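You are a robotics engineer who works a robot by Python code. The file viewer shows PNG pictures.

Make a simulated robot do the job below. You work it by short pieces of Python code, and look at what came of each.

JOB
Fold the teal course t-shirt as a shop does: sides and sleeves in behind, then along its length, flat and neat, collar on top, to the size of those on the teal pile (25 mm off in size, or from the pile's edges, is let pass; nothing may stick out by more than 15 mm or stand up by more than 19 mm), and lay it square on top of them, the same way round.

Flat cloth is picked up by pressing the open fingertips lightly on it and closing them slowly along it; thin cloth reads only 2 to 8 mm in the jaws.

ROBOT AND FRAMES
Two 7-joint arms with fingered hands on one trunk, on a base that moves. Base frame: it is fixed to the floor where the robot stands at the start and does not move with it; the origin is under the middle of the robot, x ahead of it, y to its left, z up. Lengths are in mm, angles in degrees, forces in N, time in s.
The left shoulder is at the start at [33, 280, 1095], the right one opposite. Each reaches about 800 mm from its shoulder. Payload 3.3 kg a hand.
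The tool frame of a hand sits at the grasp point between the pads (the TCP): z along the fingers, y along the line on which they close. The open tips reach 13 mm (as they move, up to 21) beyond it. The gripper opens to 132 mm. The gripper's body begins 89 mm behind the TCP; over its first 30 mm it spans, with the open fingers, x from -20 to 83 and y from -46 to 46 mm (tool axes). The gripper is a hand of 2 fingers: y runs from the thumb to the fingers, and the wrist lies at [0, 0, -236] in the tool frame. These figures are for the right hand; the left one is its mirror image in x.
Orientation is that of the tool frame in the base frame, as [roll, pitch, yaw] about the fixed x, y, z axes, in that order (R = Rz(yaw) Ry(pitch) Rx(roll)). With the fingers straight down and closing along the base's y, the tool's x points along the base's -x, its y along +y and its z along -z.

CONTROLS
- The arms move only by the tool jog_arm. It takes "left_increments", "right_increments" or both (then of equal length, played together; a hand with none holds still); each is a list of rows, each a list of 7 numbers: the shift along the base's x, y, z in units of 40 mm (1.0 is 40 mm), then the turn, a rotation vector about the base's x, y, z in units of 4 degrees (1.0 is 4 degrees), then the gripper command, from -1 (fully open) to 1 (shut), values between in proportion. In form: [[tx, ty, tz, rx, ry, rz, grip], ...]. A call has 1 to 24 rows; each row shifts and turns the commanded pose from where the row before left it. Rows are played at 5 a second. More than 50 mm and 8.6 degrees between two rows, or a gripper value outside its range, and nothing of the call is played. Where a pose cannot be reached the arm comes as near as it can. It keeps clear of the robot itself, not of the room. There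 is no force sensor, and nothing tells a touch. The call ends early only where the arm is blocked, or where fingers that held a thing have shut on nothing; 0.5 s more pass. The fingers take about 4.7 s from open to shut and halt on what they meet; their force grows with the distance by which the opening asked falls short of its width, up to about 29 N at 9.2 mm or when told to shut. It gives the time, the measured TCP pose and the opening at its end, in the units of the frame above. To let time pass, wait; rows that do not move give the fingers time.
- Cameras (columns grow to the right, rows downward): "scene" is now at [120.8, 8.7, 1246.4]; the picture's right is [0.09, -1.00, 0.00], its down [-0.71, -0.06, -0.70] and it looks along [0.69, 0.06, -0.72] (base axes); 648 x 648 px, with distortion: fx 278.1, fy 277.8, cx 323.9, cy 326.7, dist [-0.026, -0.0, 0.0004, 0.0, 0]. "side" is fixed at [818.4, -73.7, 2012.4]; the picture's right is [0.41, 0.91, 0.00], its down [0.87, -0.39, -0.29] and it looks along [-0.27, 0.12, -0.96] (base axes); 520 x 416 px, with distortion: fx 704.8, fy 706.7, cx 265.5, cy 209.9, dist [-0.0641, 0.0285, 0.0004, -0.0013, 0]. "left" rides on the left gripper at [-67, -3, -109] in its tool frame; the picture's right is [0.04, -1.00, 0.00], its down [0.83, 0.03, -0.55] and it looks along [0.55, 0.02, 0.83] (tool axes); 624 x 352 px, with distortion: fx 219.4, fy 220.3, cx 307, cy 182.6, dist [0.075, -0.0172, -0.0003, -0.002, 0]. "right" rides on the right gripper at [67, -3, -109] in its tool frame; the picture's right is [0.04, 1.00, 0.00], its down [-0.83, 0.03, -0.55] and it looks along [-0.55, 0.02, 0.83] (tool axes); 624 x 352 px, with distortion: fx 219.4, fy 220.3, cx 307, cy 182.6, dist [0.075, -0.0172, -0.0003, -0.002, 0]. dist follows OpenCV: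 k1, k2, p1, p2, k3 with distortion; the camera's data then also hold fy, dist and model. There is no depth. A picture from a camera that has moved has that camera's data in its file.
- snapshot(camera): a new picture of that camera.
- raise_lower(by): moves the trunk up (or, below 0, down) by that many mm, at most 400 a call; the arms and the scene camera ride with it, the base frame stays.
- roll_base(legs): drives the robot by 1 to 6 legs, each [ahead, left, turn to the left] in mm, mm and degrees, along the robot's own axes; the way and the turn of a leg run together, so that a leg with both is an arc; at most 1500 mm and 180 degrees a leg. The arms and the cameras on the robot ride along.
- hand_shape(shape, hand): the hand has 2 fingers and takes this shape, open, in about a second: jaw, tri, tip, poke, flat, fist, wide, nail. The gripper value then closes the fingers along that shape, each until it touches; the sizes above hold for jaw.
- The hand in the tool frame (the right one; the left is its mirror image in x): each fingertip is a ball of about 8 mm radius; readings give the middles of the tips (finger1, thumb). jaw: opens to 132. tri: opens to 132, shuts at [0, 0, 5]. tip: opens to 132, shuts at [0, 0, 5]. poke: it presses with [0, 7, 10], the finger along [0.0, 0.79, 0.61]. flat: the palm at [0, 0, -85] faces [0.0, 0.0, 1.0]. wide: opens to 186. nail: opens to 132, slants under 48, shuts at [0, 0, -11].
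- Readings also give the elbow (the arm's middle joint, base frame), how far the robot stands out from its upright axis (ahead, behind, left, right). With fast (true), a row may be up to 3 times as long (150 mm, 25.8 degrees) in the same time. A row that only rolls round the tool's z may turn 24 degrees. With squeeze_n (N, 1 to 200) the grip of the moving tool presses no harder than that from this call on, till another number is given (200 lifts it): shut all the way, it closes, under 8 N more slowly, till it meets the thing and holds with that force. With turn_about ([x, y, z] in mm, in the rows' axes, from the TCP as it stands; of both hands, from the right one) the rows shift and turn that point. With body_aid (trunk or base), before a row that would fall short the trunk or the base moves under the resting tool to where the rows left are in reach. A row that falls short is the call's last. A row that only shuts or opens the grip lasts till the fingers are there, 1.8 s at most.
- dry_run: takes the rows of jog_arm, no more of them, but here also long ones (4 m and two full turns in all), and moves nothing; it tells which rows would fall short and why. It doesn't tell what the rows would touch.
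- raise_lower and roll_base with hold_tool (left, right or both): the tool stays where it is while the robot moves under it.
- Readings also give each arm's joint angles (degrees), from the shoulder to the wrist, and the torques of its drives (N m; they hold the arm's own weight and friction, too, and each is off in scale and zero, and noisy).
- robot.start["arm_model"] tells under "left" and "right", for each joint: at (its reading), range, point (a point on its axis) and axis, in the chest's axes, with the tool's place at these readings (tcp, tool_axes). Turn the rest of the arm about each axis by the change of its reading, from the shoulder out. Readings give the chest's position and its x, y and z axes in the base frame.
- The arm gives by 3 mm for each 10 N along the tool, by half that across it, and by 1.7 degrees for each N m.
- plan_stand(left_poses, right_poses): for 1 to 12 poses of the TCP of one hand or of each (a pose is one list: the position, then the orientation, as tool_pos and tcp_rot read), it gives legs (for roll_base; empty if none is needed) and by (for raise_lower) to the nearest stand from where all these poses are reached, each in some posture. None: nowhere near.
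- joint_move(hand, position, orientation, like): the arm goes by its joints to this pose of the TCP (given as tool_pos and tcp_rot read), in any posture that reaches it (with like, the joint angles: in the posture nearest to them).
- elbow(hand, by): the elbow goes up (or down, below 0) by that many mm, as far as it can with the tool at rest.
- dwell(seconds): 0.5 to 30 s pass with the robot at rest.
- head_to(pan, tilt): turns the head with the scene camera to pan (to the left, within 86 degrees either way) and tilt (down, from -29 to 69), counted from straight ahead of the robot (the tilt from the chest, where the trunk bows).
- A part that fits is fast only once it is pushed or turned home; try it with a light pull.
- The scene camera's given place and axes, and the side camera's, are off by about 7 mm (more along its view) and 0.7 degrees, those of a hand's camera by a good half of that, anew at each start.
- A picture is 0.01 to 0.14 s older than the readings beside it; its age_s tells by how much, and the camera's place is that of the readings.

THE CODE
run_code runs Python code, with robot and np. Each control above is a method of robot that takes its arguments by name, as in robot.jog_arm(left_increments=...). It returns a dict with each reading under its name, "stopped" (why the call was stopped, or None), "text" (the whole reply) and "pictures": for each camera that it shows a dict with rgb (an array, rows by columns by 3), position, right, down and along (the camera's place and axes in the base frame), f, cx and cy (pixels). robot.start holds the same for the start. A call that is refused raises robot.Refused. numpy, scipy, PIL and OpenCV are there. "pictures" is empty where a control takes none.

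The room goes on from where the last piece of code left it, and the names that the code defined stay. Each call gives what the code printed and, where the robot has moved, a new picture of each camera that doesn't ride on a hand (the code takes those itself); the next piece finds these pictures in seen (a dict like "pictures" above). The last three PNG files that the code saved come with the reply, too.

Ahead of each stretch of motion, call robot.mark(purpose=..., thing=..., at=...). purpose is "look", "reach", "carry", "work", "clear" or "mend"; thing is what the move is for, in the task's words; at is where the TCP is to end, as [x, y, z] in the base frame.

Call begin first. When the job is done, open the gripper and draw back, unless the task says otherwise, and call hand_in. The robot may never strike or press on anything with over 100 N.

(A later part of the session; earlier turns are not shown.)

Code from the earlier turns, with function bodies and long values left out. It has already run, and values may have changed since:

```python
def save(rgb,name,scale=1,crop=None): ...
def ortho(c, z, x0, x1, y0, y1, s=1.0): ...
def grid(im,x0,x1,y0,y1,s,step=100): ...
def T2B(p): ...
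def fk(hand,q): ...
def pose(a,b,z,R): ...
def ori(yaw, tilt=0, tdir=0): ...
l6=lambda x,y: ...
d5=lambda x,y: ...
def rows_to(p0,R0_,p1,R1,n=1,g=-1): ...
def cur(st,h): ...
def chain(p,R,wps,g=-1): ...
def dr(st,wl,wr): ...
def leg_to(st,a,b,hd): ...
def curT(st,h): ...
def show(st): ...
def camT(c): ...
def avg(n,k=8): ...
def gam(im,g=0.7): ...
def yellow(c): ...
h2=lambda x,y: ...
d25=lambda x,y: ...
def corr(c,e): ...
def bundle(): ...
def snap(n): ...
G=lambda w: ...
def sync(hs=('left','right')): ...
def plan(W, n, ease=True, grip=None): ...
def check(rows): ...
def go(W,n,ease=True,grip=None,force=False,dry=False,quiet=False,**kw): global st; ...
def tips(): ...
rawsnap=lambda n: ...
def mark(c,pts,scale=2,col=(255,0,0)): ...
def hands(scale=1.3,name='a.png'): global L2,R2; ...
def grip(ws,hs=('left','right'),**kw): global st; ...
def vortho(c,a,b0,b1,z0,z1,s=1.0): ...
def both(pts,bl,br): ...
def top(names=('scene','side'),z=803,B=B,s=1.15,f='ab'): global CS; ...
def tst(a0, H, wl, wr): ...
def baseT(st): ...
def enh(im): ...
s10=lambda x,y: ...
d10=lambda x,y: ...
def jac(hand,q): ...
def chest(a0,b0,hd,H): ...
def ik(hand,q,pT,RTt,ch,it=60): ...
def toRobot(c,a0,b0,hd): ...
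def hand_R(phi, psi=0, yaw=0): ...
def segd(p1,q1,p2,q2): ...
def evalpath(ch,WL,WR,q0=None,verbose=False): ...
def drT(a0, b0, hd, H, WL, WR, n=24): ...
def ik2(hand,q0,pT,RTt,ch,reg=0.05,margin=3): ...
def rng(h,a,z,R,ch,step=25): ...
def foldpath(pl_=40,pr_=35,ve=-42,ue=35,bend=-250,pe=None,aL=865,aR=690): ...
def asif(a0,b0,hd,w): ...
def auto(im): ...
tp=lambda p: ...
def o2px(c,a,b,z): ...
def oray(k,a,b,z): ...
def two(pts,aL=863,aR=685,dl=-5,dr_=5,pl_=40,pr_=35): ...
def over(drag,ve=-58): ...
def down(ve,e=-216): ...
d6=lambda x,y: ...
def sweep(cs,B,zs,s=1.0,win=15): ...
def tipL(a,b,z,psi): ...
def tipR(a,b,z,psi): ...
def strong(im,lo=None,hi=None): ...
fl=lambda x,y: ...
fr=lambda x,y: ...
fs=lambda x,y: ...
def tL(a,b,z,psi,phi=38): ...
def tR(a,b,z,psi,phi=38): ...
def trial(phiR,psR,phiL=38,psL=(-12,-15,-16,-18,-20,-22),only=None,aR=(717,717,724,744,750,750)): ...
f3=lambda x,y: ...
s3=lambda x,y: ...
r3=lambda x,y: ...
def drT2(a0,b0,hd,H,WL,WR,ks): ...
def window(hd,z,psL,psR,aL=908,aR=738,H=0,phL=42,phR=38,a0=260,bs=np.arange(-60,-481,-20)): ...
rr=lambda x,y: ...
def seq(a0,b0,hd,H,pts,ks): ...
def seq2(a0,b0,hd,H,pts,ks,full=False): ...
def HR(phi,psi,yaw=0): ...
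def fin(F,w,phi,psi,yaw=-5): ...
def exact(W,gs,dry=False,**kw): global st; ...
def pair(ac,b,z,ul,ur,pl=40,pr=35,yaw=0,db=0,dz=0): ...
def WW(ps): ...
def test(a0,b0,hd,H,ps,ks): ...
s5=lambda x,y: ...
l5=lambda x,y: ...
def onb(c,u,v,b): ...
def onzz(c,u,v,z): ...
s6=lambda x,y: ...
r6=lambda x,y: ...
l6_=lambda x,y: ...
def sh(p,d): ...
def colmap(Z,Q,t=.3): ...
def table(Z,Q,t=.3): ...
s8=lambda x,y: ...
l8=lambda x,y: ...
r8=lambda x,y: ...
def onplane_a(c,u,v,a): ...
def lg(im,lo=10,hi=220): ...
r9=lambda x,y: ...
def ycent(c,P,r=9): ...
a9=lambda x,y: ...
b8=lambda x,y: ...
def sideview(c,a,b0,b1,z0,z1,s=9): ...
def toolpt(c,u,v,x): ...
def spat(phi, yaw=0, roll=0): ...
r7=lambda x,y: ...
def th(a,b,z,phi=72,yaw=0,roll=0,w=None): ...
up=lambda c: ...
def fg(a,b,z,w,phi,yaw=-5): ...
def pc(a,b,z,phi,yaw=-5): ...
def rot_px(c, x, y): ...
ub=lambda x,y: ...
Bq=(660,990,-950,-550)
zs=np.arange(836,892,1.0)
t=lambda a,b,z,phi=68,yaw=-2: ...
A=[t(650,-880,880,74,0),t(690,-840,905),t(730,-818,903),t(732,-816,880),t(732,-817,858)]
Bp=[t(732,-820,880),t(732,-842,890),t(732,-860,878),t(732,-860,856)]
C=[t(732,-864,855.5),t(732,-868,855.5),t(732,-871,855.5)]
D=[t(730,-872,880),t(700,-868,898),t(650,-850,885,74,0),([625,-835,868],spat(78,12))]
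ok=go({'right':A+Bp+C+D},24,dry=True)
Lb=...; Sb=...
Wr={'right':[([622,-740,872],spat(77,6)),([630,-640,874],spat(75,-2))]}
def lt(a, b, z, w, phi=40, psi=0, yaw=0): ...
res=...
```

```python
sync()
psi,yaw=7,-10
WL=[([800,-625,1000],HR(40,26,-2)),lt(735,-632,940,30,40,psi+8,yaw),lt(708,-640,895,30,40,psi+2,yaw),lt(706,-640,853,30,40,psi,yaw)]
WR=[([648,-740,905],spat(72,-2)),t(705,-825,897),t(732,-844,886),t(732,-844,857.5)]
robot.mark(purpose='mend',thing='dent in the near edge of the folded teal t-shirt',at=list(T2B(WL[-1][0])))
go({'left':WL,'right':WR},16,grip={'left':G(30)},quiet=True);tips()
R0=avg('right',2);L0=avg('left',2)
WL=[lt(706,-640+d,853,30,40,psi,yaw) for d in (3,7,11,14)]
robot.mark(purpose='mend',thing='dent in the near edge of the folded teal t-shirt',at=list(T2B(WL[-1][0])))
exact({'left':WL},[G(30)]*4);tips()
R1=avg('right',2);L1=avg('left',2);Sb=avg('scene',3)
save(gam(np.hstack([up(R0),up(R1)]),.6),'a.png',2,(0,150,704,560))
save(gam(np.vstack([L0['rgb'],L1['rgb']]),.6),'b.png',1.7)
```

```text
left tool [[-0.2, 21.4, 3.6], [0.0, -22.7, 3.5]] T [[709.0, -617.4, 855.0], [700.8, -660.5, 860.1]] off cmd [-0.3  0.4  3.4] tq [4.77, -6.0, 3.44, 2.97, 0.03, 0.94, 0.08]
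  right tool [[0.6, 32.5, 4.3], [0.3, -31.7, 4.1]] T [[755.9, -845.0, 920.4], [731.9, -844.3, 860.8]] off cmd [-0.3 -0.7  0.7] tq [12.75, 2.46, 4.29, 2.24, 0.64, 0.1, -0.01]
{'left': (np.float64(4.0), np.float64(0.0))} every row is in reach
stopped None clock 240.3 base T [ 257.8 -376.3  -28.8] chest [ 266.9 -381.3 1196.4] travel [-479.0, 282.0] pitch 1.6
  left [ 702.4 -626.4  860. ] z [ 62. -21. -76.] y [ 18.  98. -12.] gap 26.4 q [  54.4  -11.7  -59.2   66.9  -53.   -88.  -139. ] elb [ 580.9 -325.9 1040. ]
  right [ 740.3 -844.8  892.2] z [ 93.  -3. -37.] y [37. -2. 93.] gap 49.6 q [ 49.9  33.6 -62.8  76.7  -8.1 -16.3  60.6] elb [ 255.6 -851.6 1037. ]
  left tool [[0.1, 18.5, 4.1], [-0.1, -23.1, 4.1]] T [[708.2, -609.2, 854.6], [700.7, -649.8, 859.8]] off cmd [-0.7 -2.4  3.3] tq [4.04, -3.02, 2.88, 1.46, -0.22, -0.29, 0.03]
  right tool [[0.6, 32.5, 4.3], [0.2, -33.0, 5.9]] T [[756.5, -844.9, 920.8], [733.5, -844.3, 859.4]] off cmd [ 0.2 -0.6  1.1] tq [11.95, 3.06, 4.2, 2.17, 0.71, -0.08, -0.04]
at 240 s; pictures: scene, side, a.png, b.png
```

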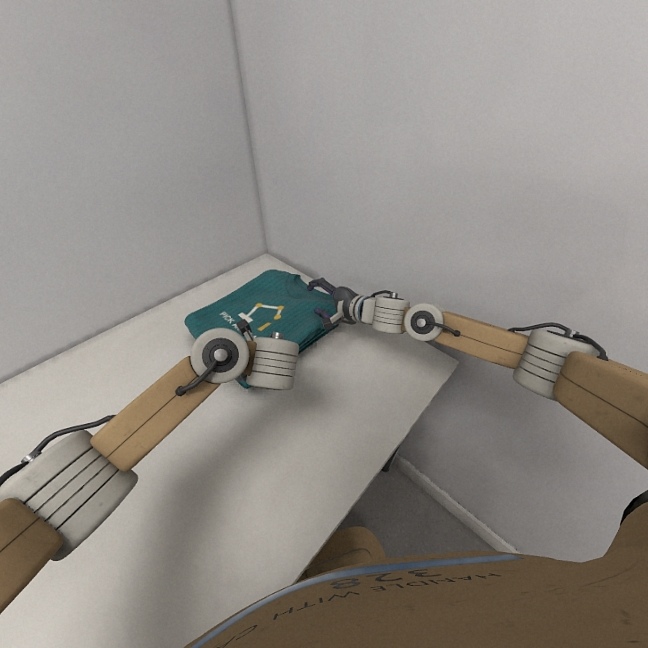

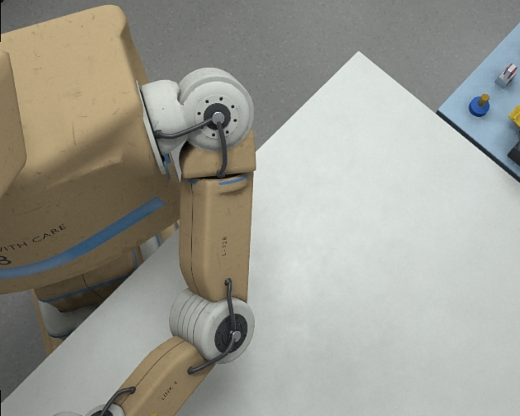

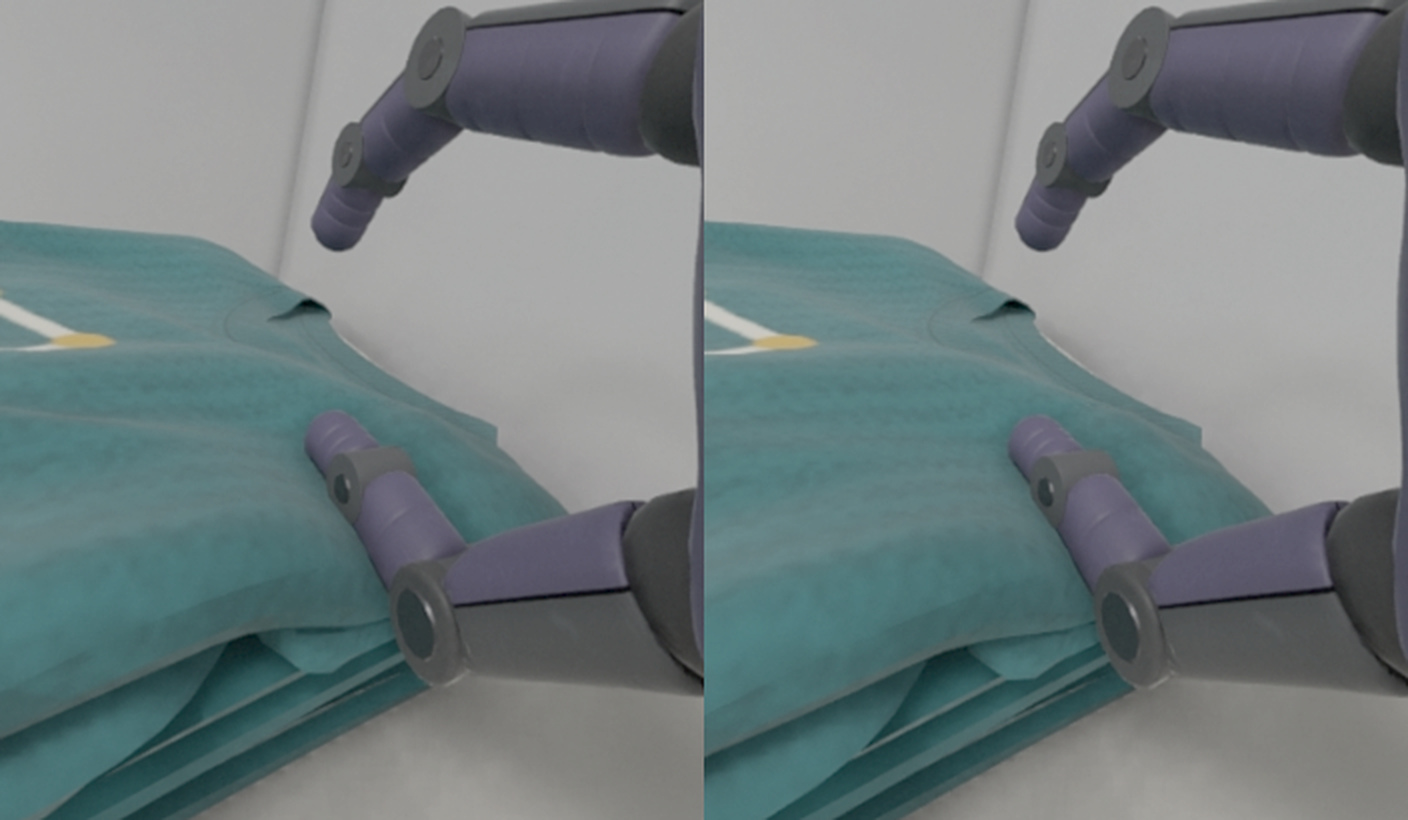

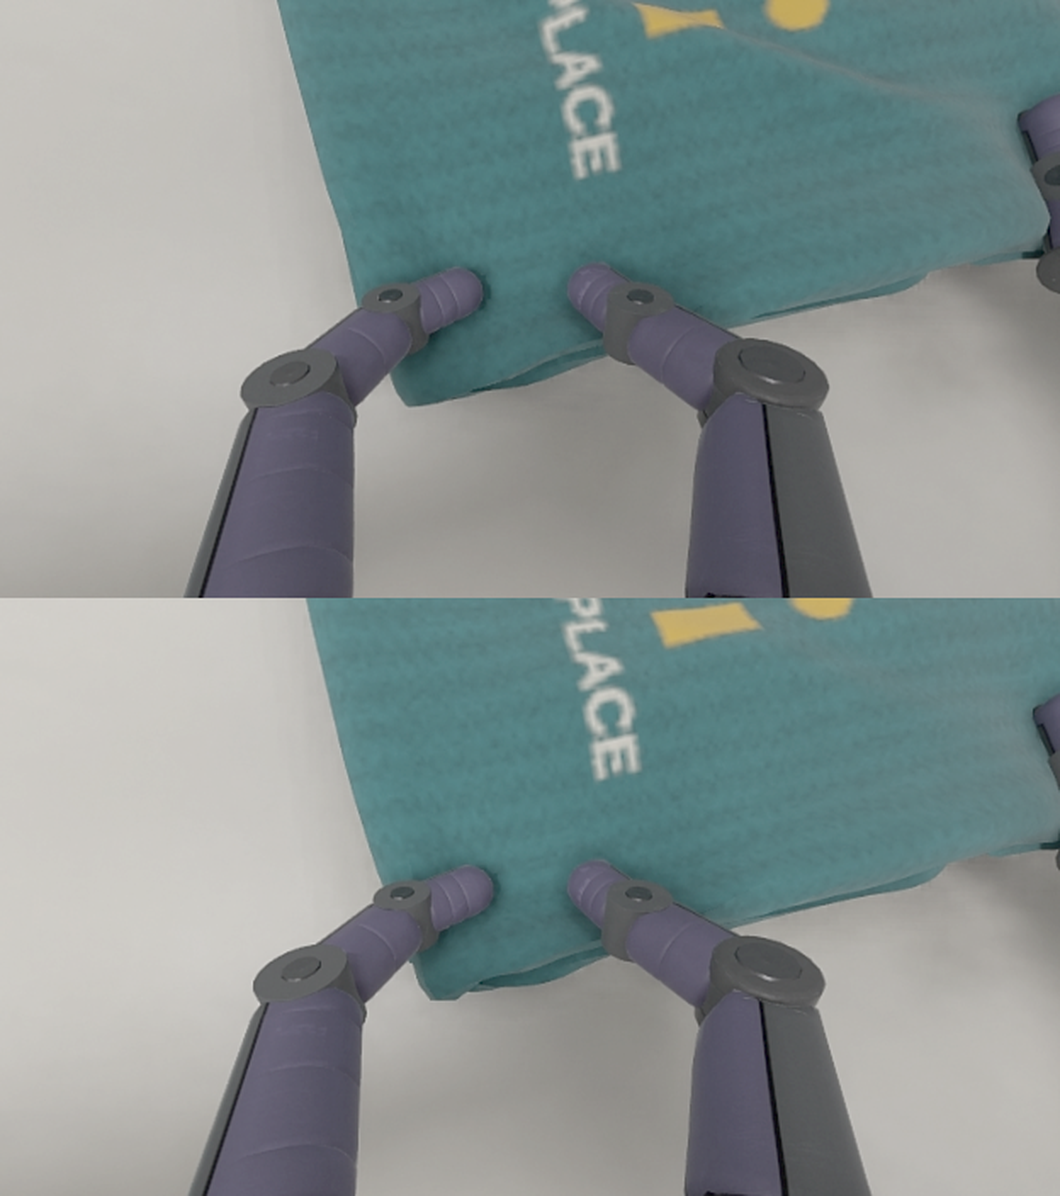

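```python
WR=[t(730,-844,880),t(700,-832,890,70),t(662,-812,875,73),t(655,-806,851,74)]
robot.mark(purpose='mend',thing='notch in the lower edge of the folded teal t-shirt',at=list(T2B(WR[-1][0])))
go({'right':WR},9)
Re=avg('right',8);L1=avg('left',3)
save(gam(up(Re),.5),'a.png',5,(0,250,280,440))
save(sideview(Re,692,-900,-750,820,895,8),'b.png');print(Re['position'])
Bq2=(660,760,-900,-700)
save(grid(lg(ortho(L1,850,*Bq2,s=6),40,220).astype(np.uint8),*Bq2,6,20),'c.png')
```

```text
{'right': (np.float64(20.9), np.float64(1.1))} every row is in reach
stopped None clock 242.6 base T [ 257.3 -376.4  -28.8] chest [ 266.4 -381.4 1196.9] travel [-479.0, 282.0] pitch 1.6
  left [ 702.  -626.2  861.1] z [ 62. -21. -76.] y [ 18.  98. -12.] gap 29.8 q [  54.4  -11.8  -59.1   66.9  -53.2  -88.2 -139.1] elb [ 580.9 -325.9 1040. ]
  right [ 659.6 -806.1  885.6] z [ 96.  -3. -27.] y [27. -1. 96.] gap 49.8 q [ 34.4  43.9 -64.2  98.4  10.5 -19.7  52.4] elb [ 175.8 -857.9 1013. ]
[ 555.  -736.6  911.6]
at 243 s; pictures: scene, side, a.png, b.png, c.png
```

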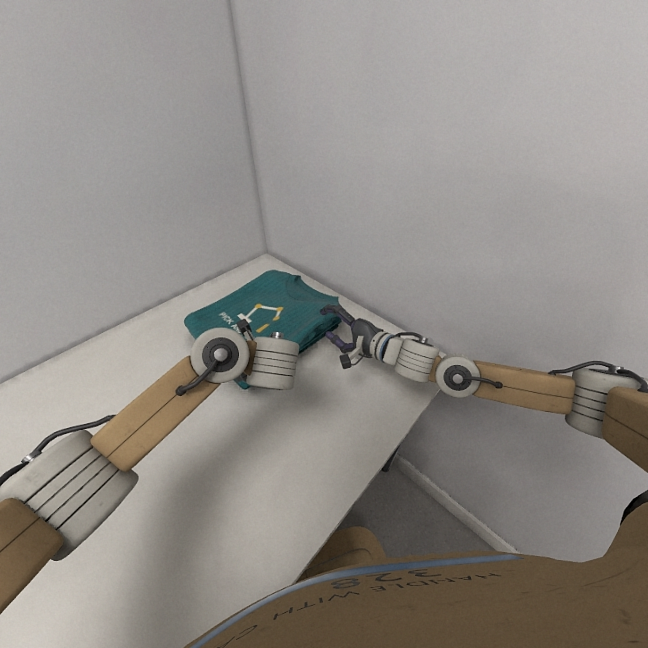

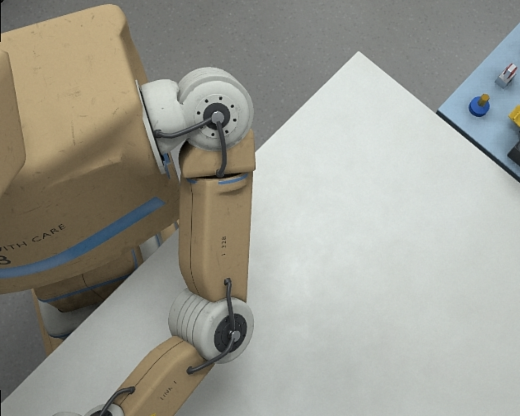

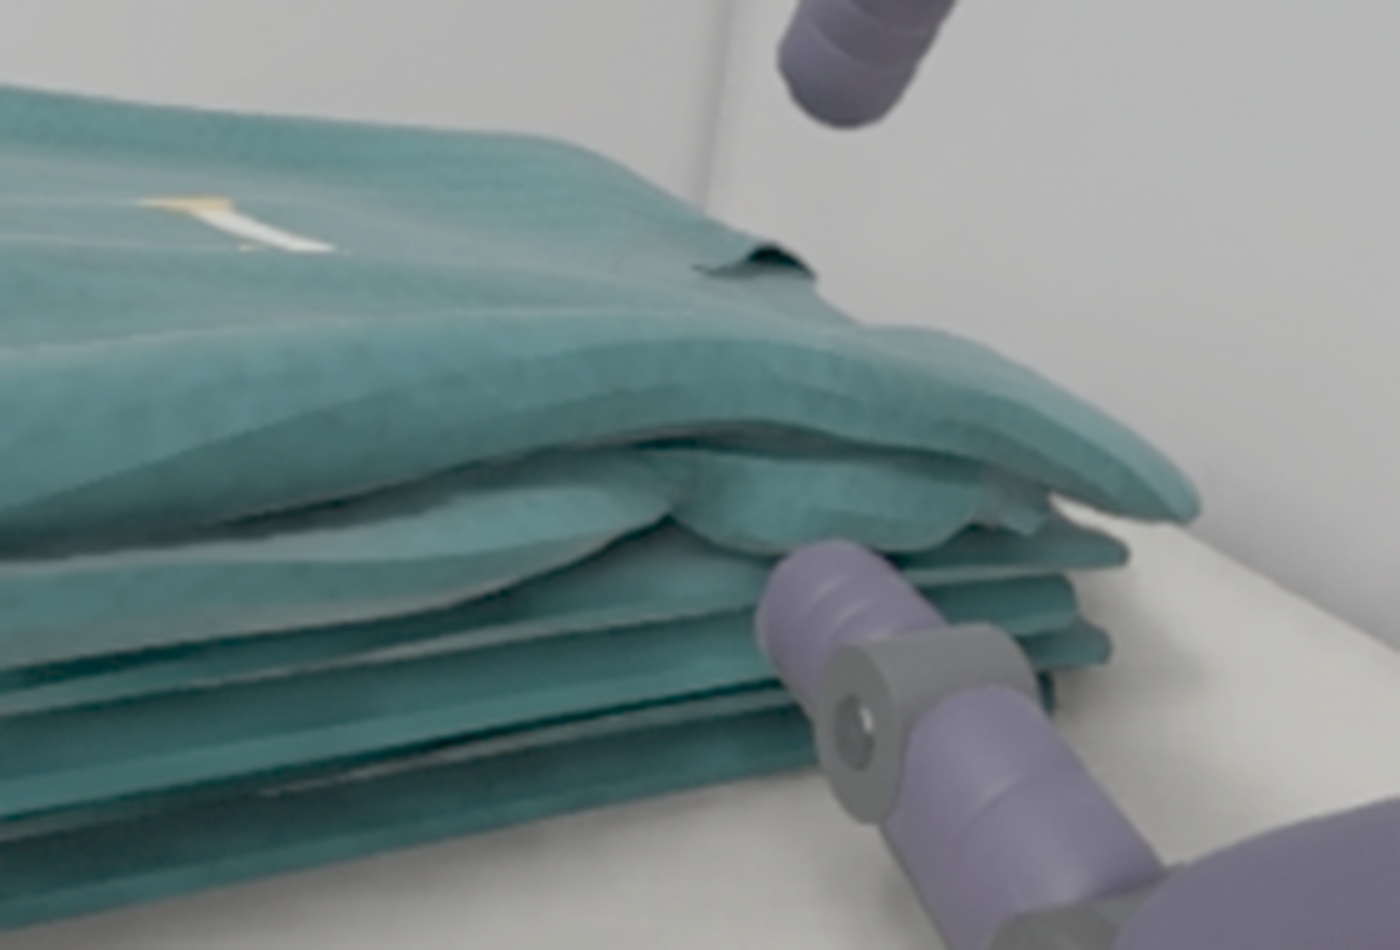

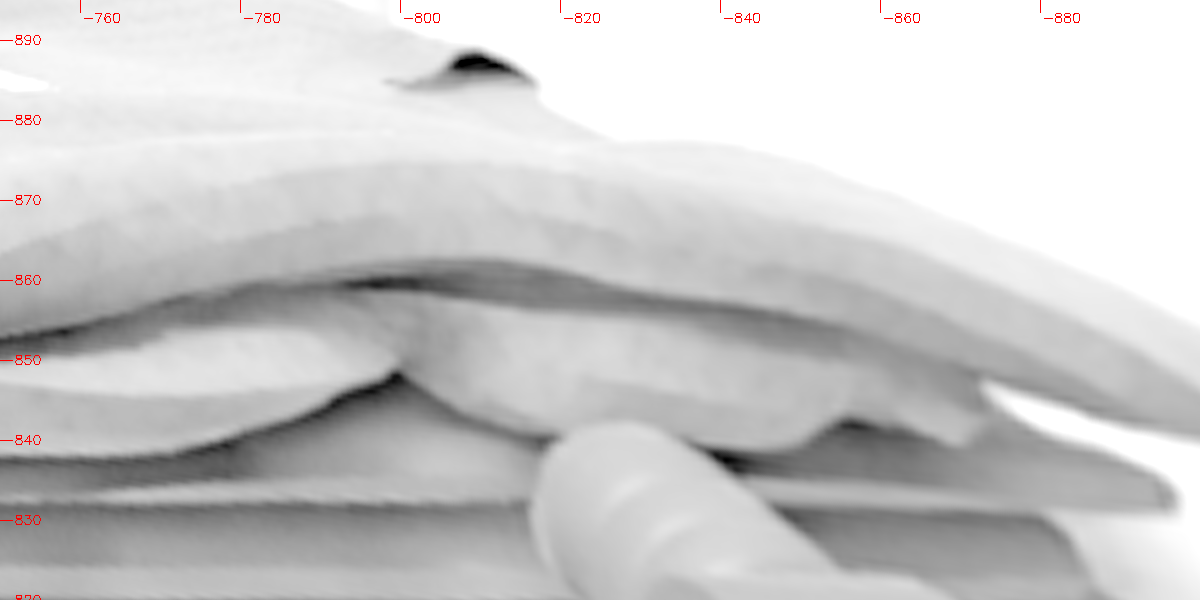

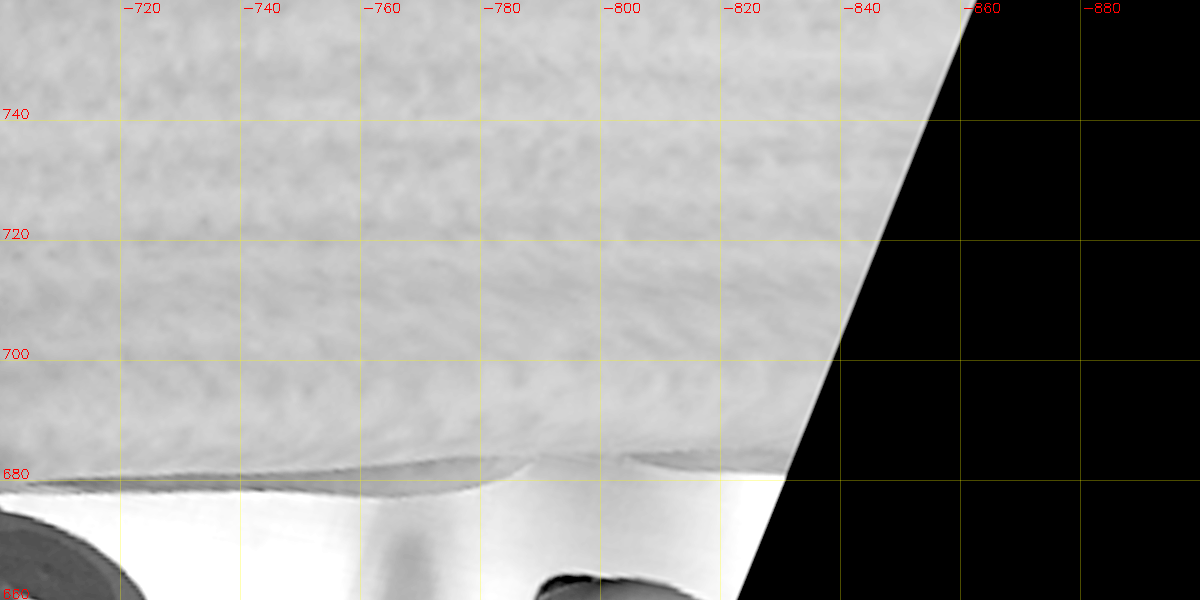

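```python
WR=[t(672,-799,849,74),t(686,-798,848,74),t(687,-805,848,74),t(685,-815,848,74),t(680,-823,847,74),t(668,-826,847,74),t(650,-822,850,75)]
robot.mark(purpose='mend',thing='notch in the lower edge of the folded teal t-shirt',at=list(T2B(WR[4][0])))
go({'right':WR},10)
Re=avg('right',8);L1=avg('left',3)
save(gam(up(Re),.5),'a.png',5,(0,250,280,440))
save(sideview(Re,692,-910,-750,820,895,8),'b.png');print(Re['position'])
save(grid(lg(ortho(L1,850,*Bq2,s=6),40,220).astype(np.uint8),*Bq2,6,20),'c.png')
```

```text
{'right': (np.float64(11.8), np.float64(0.4))} every row is in reach
stopped None clock 245.1 base T [ 257.2 -376.3  -28.8] chest [ 266.2 -381.2 1196.9] travel [-479.0, 282.0] pitch 1.6
  left [ 702.  -625.7  861.2] z [ 62. -21. -76.] y [ 18.  98. -12.] gap 30.0 q [  54.4  -11.8  -59.    66.8  -53.2  -88.3 -139.2] elb [ 580.9 -325.9 1040. ]
  right [ 654.  -822.5  884.5] z [ 97.  -3. -25.] y [25. -1. 97.] gap 49.6 q [ 32.9  45.2 -62.3  96.6  10.5 -15.6  52.6] elb [ 167.4 -859.7 1014. ]
[ 548.9 -753.1  908.4]
at 245 s; pictures: scene, side, a.png, b.png, c.png
```

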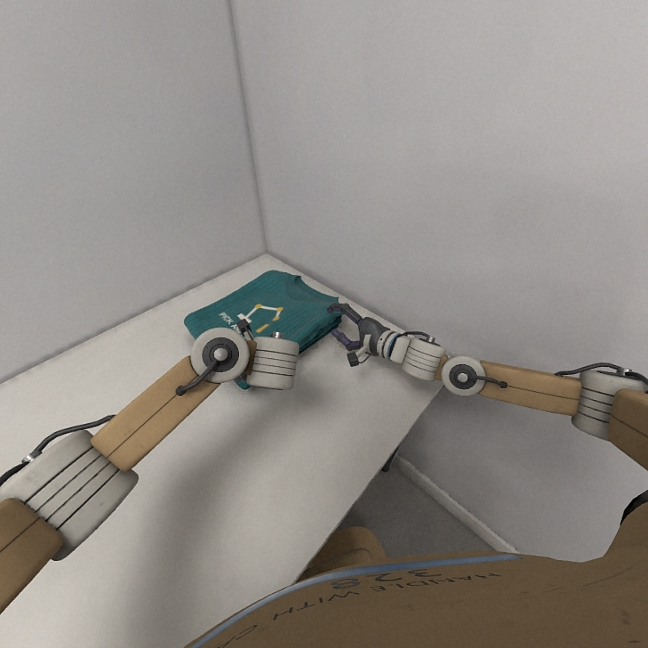

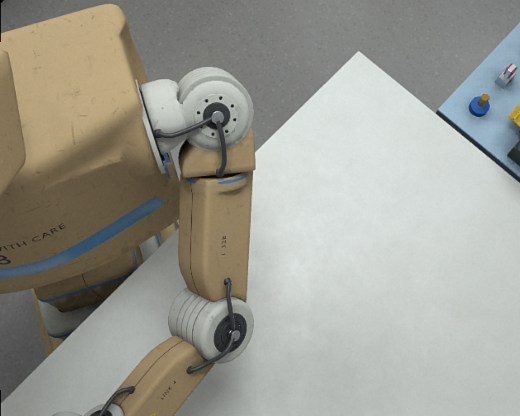

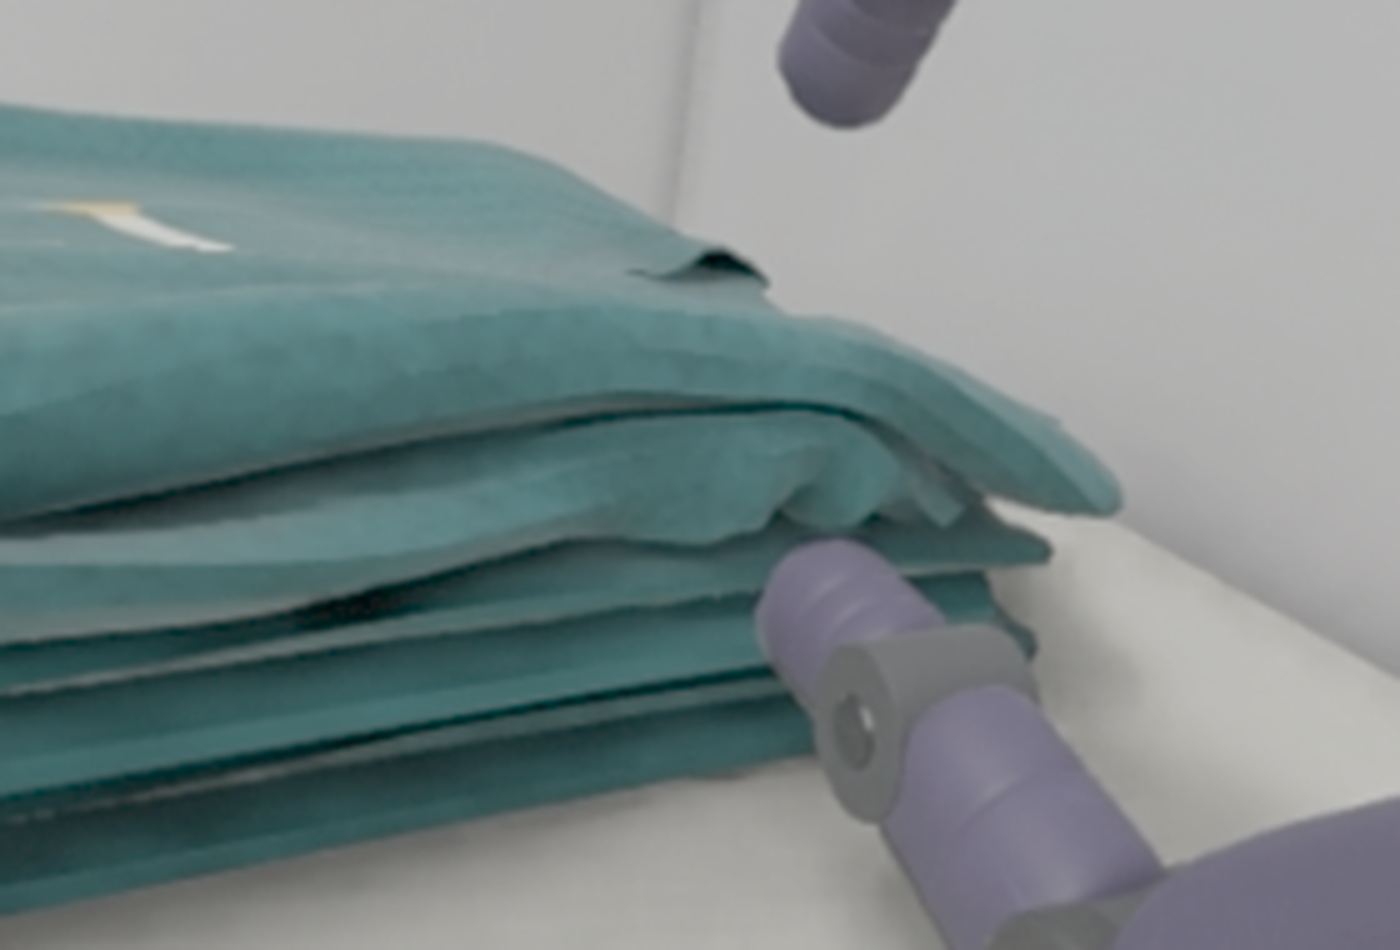

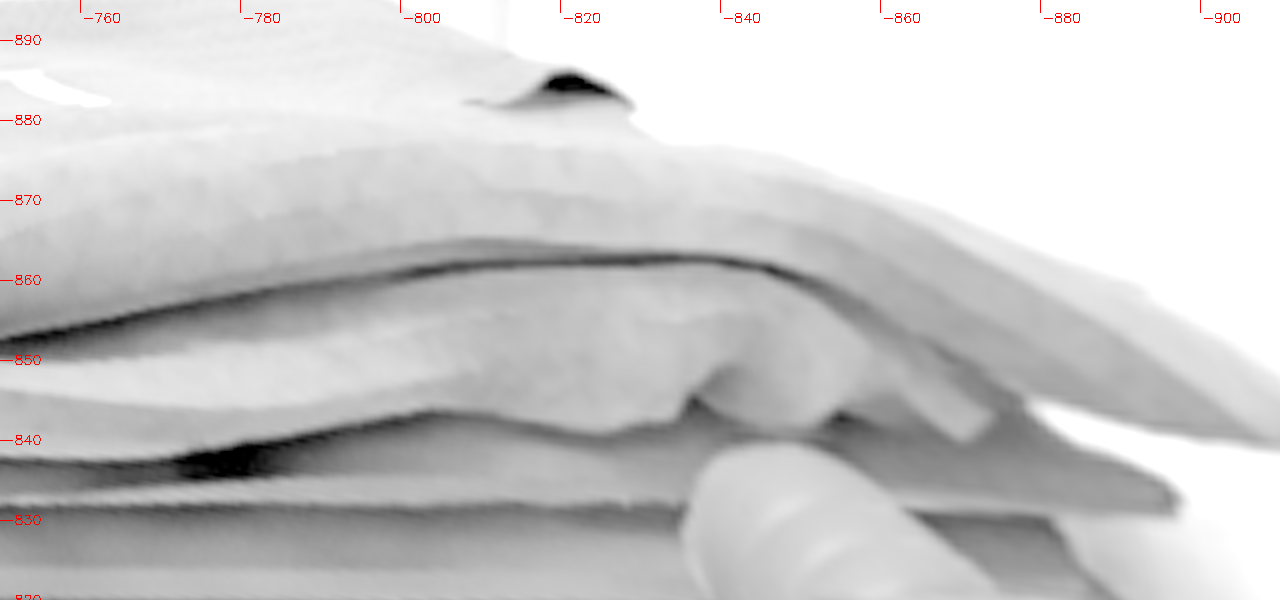

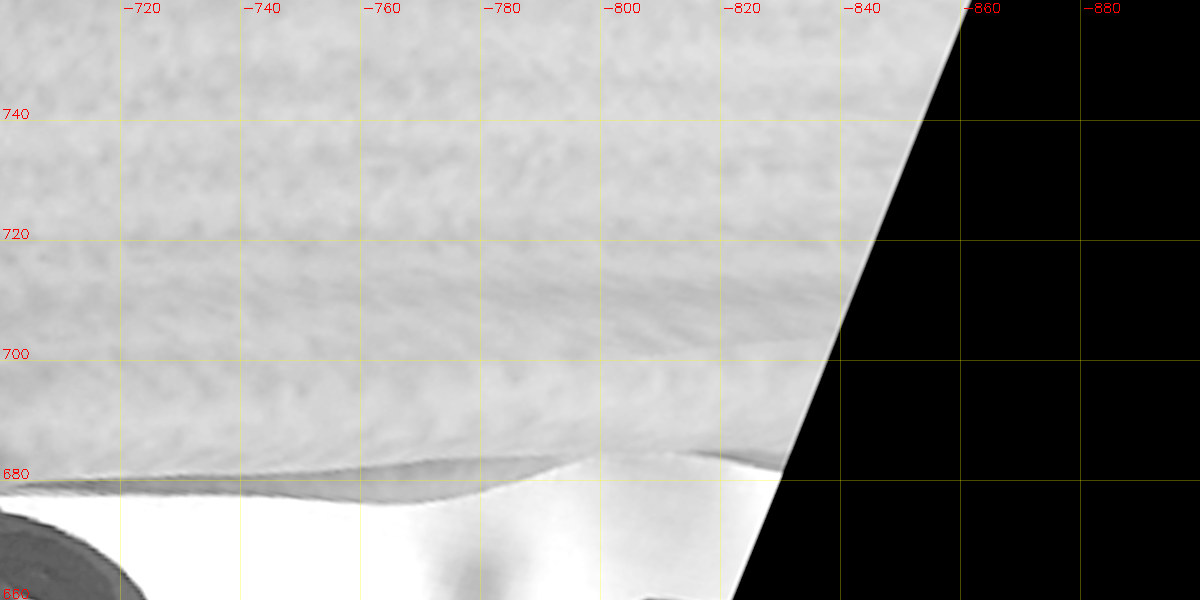

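```python
A=[t(655,-810,880,73),t(700,-790,897,70),t(728,-780,888),t(728,-779,859)]
Bp=[t(727,-800,858.5),t(726,-830,858.5),t(725,-860,858),t(725,-885,857)]
D=[t(722,-888,878),t(685,-870,888,70),t(645,-835,868,75),([628,-822,866],spat(80,10))]
if go({'right':A+Bp+D},24,dry=True):
    robot.mark(purpose='mend',thing='raised near edge of the folded teal t-shirt',at=list(T2B(Bp[-1][0])))
    go({'right':A},9,quiet=True);tips()
    go({'right':Bp},9,quiet=True);tips()
    robot.mark(purpose='clear',thing='near edge of the folded teal t-shirt',at=list(T2B(D[-1][0])))
    go({'right':D},8)
    Re=avg('right',8);L1=avg('left',3)
    save(gam(up(Re),.5),'a.png',5,(0,220,280,410))
    save(sideview(Re,692,-935,-715,820,895,6.5),'b.png');print(Re['position'])
    save(gam(L1['rgb'],.6),'c.png',1.7)
```

```text
{'right': (np.float64(24.9), np.float64(3.8))} every row is in reach
  left tool [[-0.4, 22.6, 4.8], [-0.1, -23.5, 5.5]] T [[709.5, -604.5, 855.1], [701.3, -649.6, 859.8]] off cmd [-1.  -1.6  4.4] tq [3.9, -2.41, 2.72, 1.73, -0.03, 0.18, 0.17]
  right tool [[0.6, 32.5, 4.3], [0.0, -32.9, 4.8]] T [[752.5, -779.9, 922.0], [728.6, -779.7, 861.1]] off cmd [ 0.2 -0.6  0.8] tq [12.24, 2.05, 4.69, 3.48, 1.06, 0.14, -0.06]
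  left tool [[0.0, 17.6, 3.8], [0.0, -20.5, 4.2]] T [[708.7, -607.1, 854.5], [702.1, -644.4, 858.6]] off cmd [0.1 0.5 2.7] tq [5.1, -6.61, 3.47, 4.34, 0.41, 0.83, 0.08]
  right tool [[0.6, 32.5, 4.3], [-0.4, -34.4, 5.5]] T [[749.2, -886.2, 919.4], [725.4, -886.4, 856.9]] off cmd [-0.1 -0.9  0.3] tq [13.76, 3.65, 5.0, 3.05, 1.16, 0.16, -0.05]
{'right': (np.float64(33.9), np.float64(5.9))} every row is in reach
stopped None clock 251.5 base T [ 257.5 -375.5  -28.8] chest [ 266.5 -380.5 1196. ] travel [-479.0, 282.0] pitch 1.6
  left [ 703.1 -623.5  859.4] z [ 62. -20. -76.] y [ 18.  98. -11.] gap 25.3 q [  54.2  -11.7  -58.8   66.9  -53.4  -88.5 -139.2] elb [ 580.9 -325.9 1039. ]
  right [ 627.7 -822.1  866.6] z [ 97.  17. -17.] y [16.  3. 99.] gap 49.6 q [ 30.8  48.6 -63.   87.6   9.6   8.9  52.8] elb [ 150.2 -864.4 1018. ]
[ 509.2 -775.5  881.2]
at 252 s; pictures: scene, side, a.png, b.png, c.png
```

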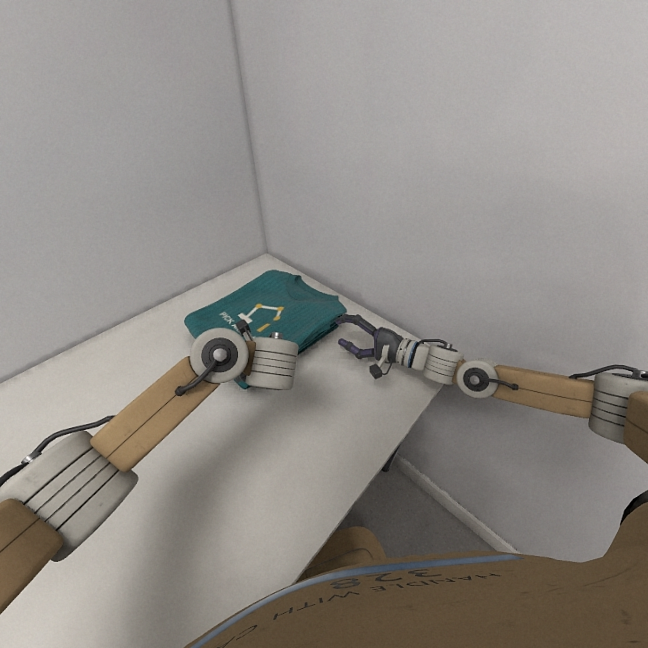

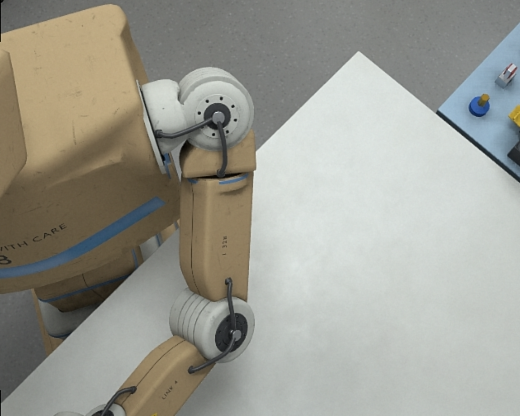

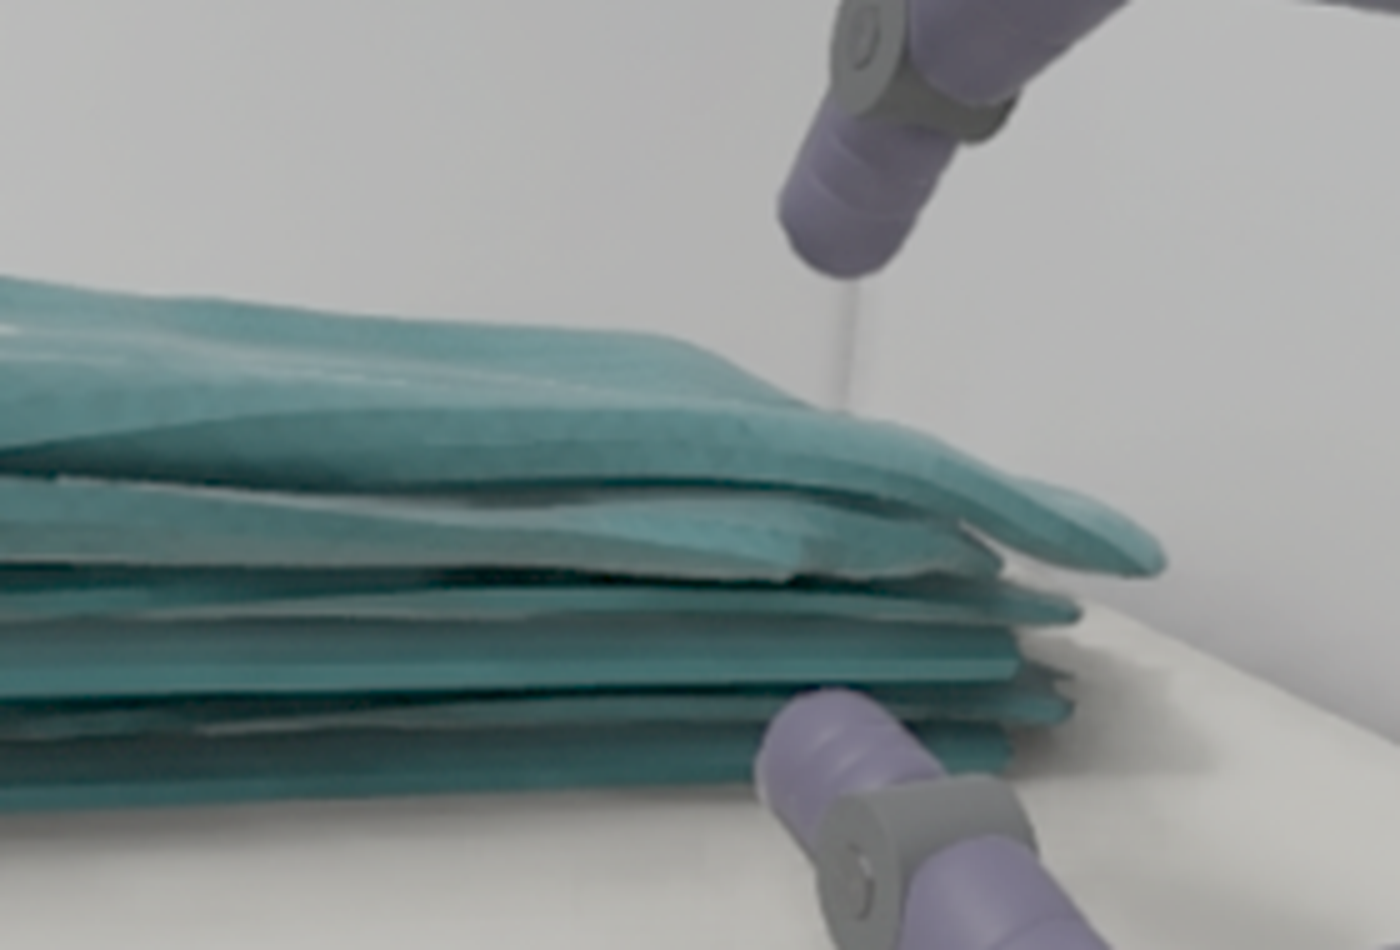

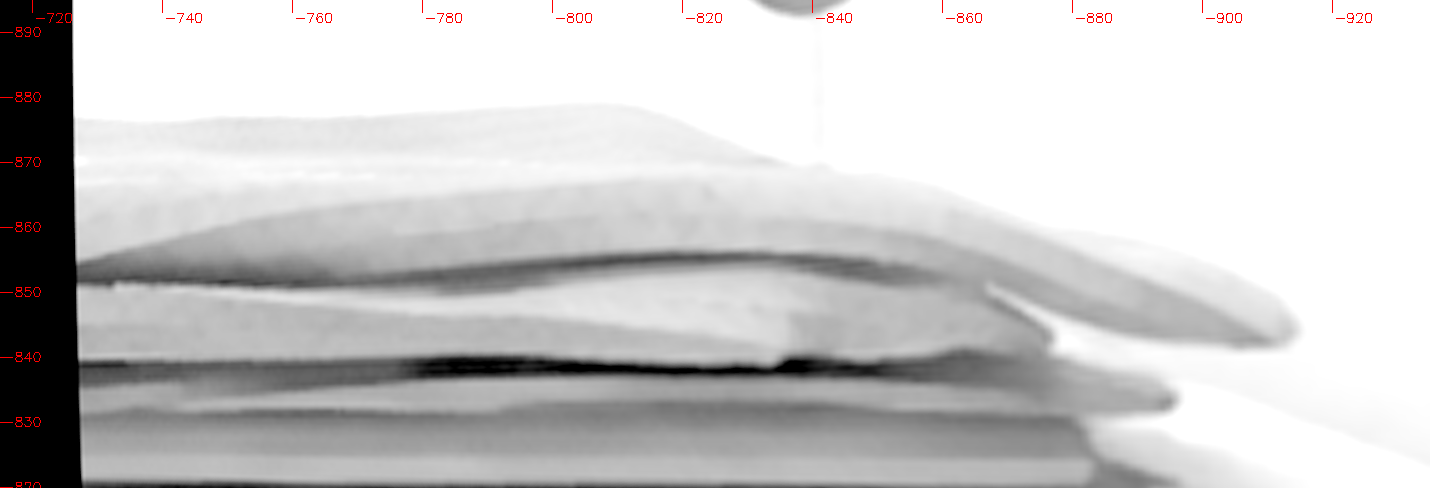

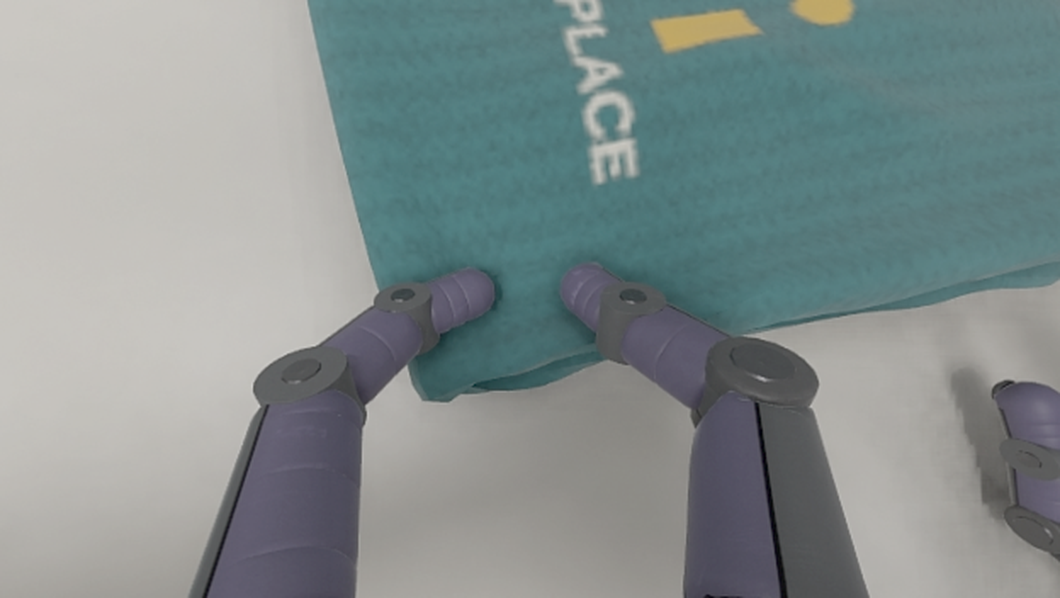

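```python
def tst2(a0,b0,hd,H,WL,WR,ks):
    o,tx=drT2(a0,b0,hd,H,WL,WR,ks);return {h:o[h] for h in o if o[h][0]}
for b0,hd,H in [(-470,-12,100),(-500,-12,100),(-500,-17,100),(-450,-15,0),(-480,-15,40)]:
  for phi,yw in [(55,-35),(50,-45)]:
    WL=[lt(800,-520+b0+450,960,16,50,0,-20),lt(900,-590,900,16,phi,0,yw)]+[lt(940,-615,855,16,phi,0,yw)]*4
    WR=[th(760,-740+b0+450,930,65,0),th(900,-760,900,63,0),th(958,-750,890,63,0),th(960,-750,857,63,0),th(962,-880,857,63,0),th(940,-880,890,63,0)]
    c_=chest(260,b0,hd,H);q,e,P=ik2('right',[60,20,-65,60,-10,-10,60],*WR[4],c_);q2,e2,P2=ik2('right',[60,20,-65,60,-10,-10,60],*WR[0],c_)
    print(b0,hd,H,phi,yw,tst2(260,b0,hd,H,WL,WR,[6,4,4,3,4,3]),'elb',P[3].round(),P2[3].round())
```

```text
-470 -12 100 55 -35 {'left': ([14], 'the arm is stretched'), 'right': ([17, 19, 20, 21], 'the arm is stretched')} elb [ 498. -821. 1098.] [ 371. -955. 1039.]
-470 -12 100 50 -45 {'left': ([14], 'the arm is stretched'), 'right': ([17, 19, 20, 21], 'the arm is stretched')} elb [ 498. -821. 1098.] [ 371. -955. 1039.]
-500 -12 100 55 -35 {'right': ([17, 20, 21], 'the arm is stretched')} elb [ 501. -838. 1098.] [ 371. -985. 1039.]
-500 -12 100 50 -45 {'right': ([17, 20, 21], 'the arm is stretched')} elb [ 501. -838. 1098.] [ 371. -985. 1039.]
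-500 -17 100 55 -35 {'right': ([14, 15, 16, 17, 20, 21], 'the arm is stretched')} elb [ 478. -832. 1100.] [ 358. -970. 1035.]
-500 -17 100 50 -45 {'right': ([14, 15, 16, 17, 20, 21], 'the arm is stretched')} elb [ 478. -832. 1100.] [ 358. -970. 1035.]
-450 -15 0 55 -35 {'left': ([4, 5, 6, 13, 14], "the arm would meet the robot's body"), 'right': ([20, 21], 'the arm is stretched')} elb [ 500. -811. 1051.] [ 421. -933. 1025.]
-450 -15 0 50 -45 {'left': ([4, 5, 6, 13, 14], "the arm would meet the robot's body"), 'right': ([20, 21], 'the arm is stretched')} elb [ 500. -811. 1051.] [ 421. -933. 1025.]
-480 -15 40 55 -35 {'left': ([5, 6], "the arm would meet the robot's body"), 'right': ([19, 20, 21], 'the arm is stretched')} elb [ 497. -826. 1070.] [ 393. -955. 1002.]
-480 -15 40 50 -45 {'left': ([5, 6], "the arm would meet the robot's body"), 'right': ([19, 20, 21], 'the arm is stretched')} elb [ 497. -826. 1070.] [ 393. -955. 1002.]
at 252 s; pictures: scene, side
```

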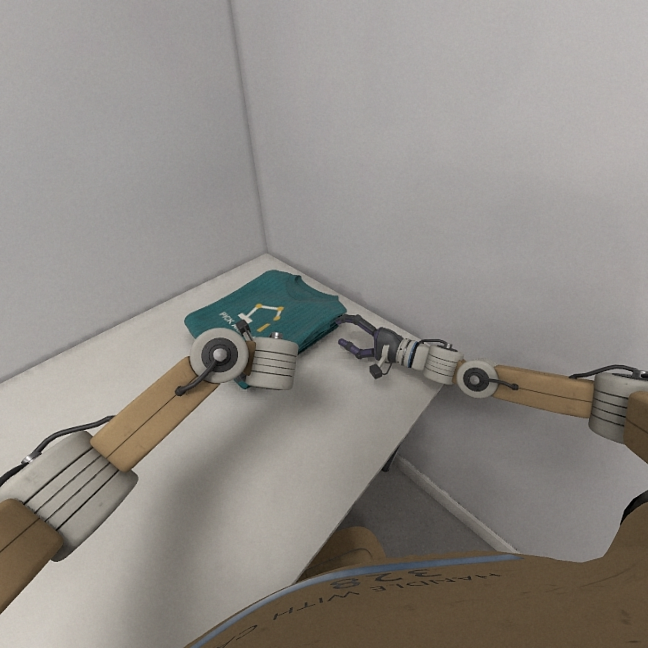

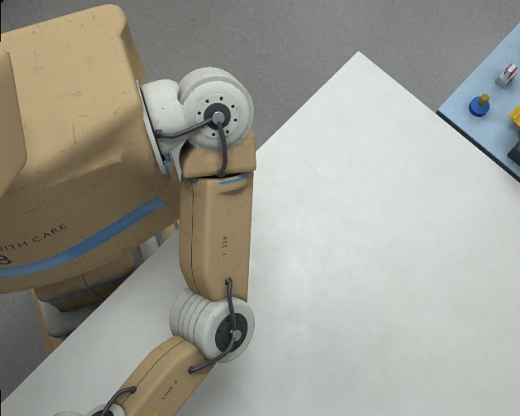

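```python
for a0,b0,hd,H in [(274,-450,-12,100),(274,-470,-14,100),(274,-450,-13,40),(274,-440,-14,0),(274,-460,-12,0)]:
    phi,yw=55,-40
    WL=[lt(830,-480,930,16,50,8,-25),lt(900,-590,895,16,phi,0,yw)]+[lt(938,-612,854,16,phi,0,yw)]*4
    WR=[th(830,-700,915,67,0),th(900,-745,900,67,0),th(955,-750,890,67,0),th(956,-750,857,67,0),th(957,-872,857,67,-6),th(940,-872,890,67,-6)]
    c_=chest(a0,b0,hd,H);q,e,P=ik2('right',[60,20,-65,60,-10,-10,60],*WR[4],c_);q2,e2,P2=ik2('right',[60,20,-65,60,-10,-10,60],*WR[0],c_)
    print(a0,b0,hd,H,tst2(a0,b0,hd,H,WL,WR,[6,4,4,3,4,3]),'elb',P[3].round(),q[3].round(),P2[3].round())
```

```text
274 -450 -12 100 {} elb [ 497. -819. 1075.] 24.0 [ 428. -888. 1029.]
274 -470 -14 100 {'right': ([21], 'the arm is stretched')} elb [ 499. -810. 1083.] 15.0 [ 430. -891. 1028.]
274 -450 -13 40 {} elb [ 484. -860. 1028.] 43.0 [ 438. -886.  980.]
274 -440 -14 0 {'left': ([5, 6], "the arm would meet the robot's body")} elb [ 482. -861. 1007.] 45.0 [ 447. -869.  948.]
274 -460 -12 0 {'left': ([5, 6], 'joint 7 at its end (1 is at the shoulder)')} elb [ 484. -889.  997.] 54.0 [ 455. -868.  926.]
at 252 s; pictures: scene, side
```

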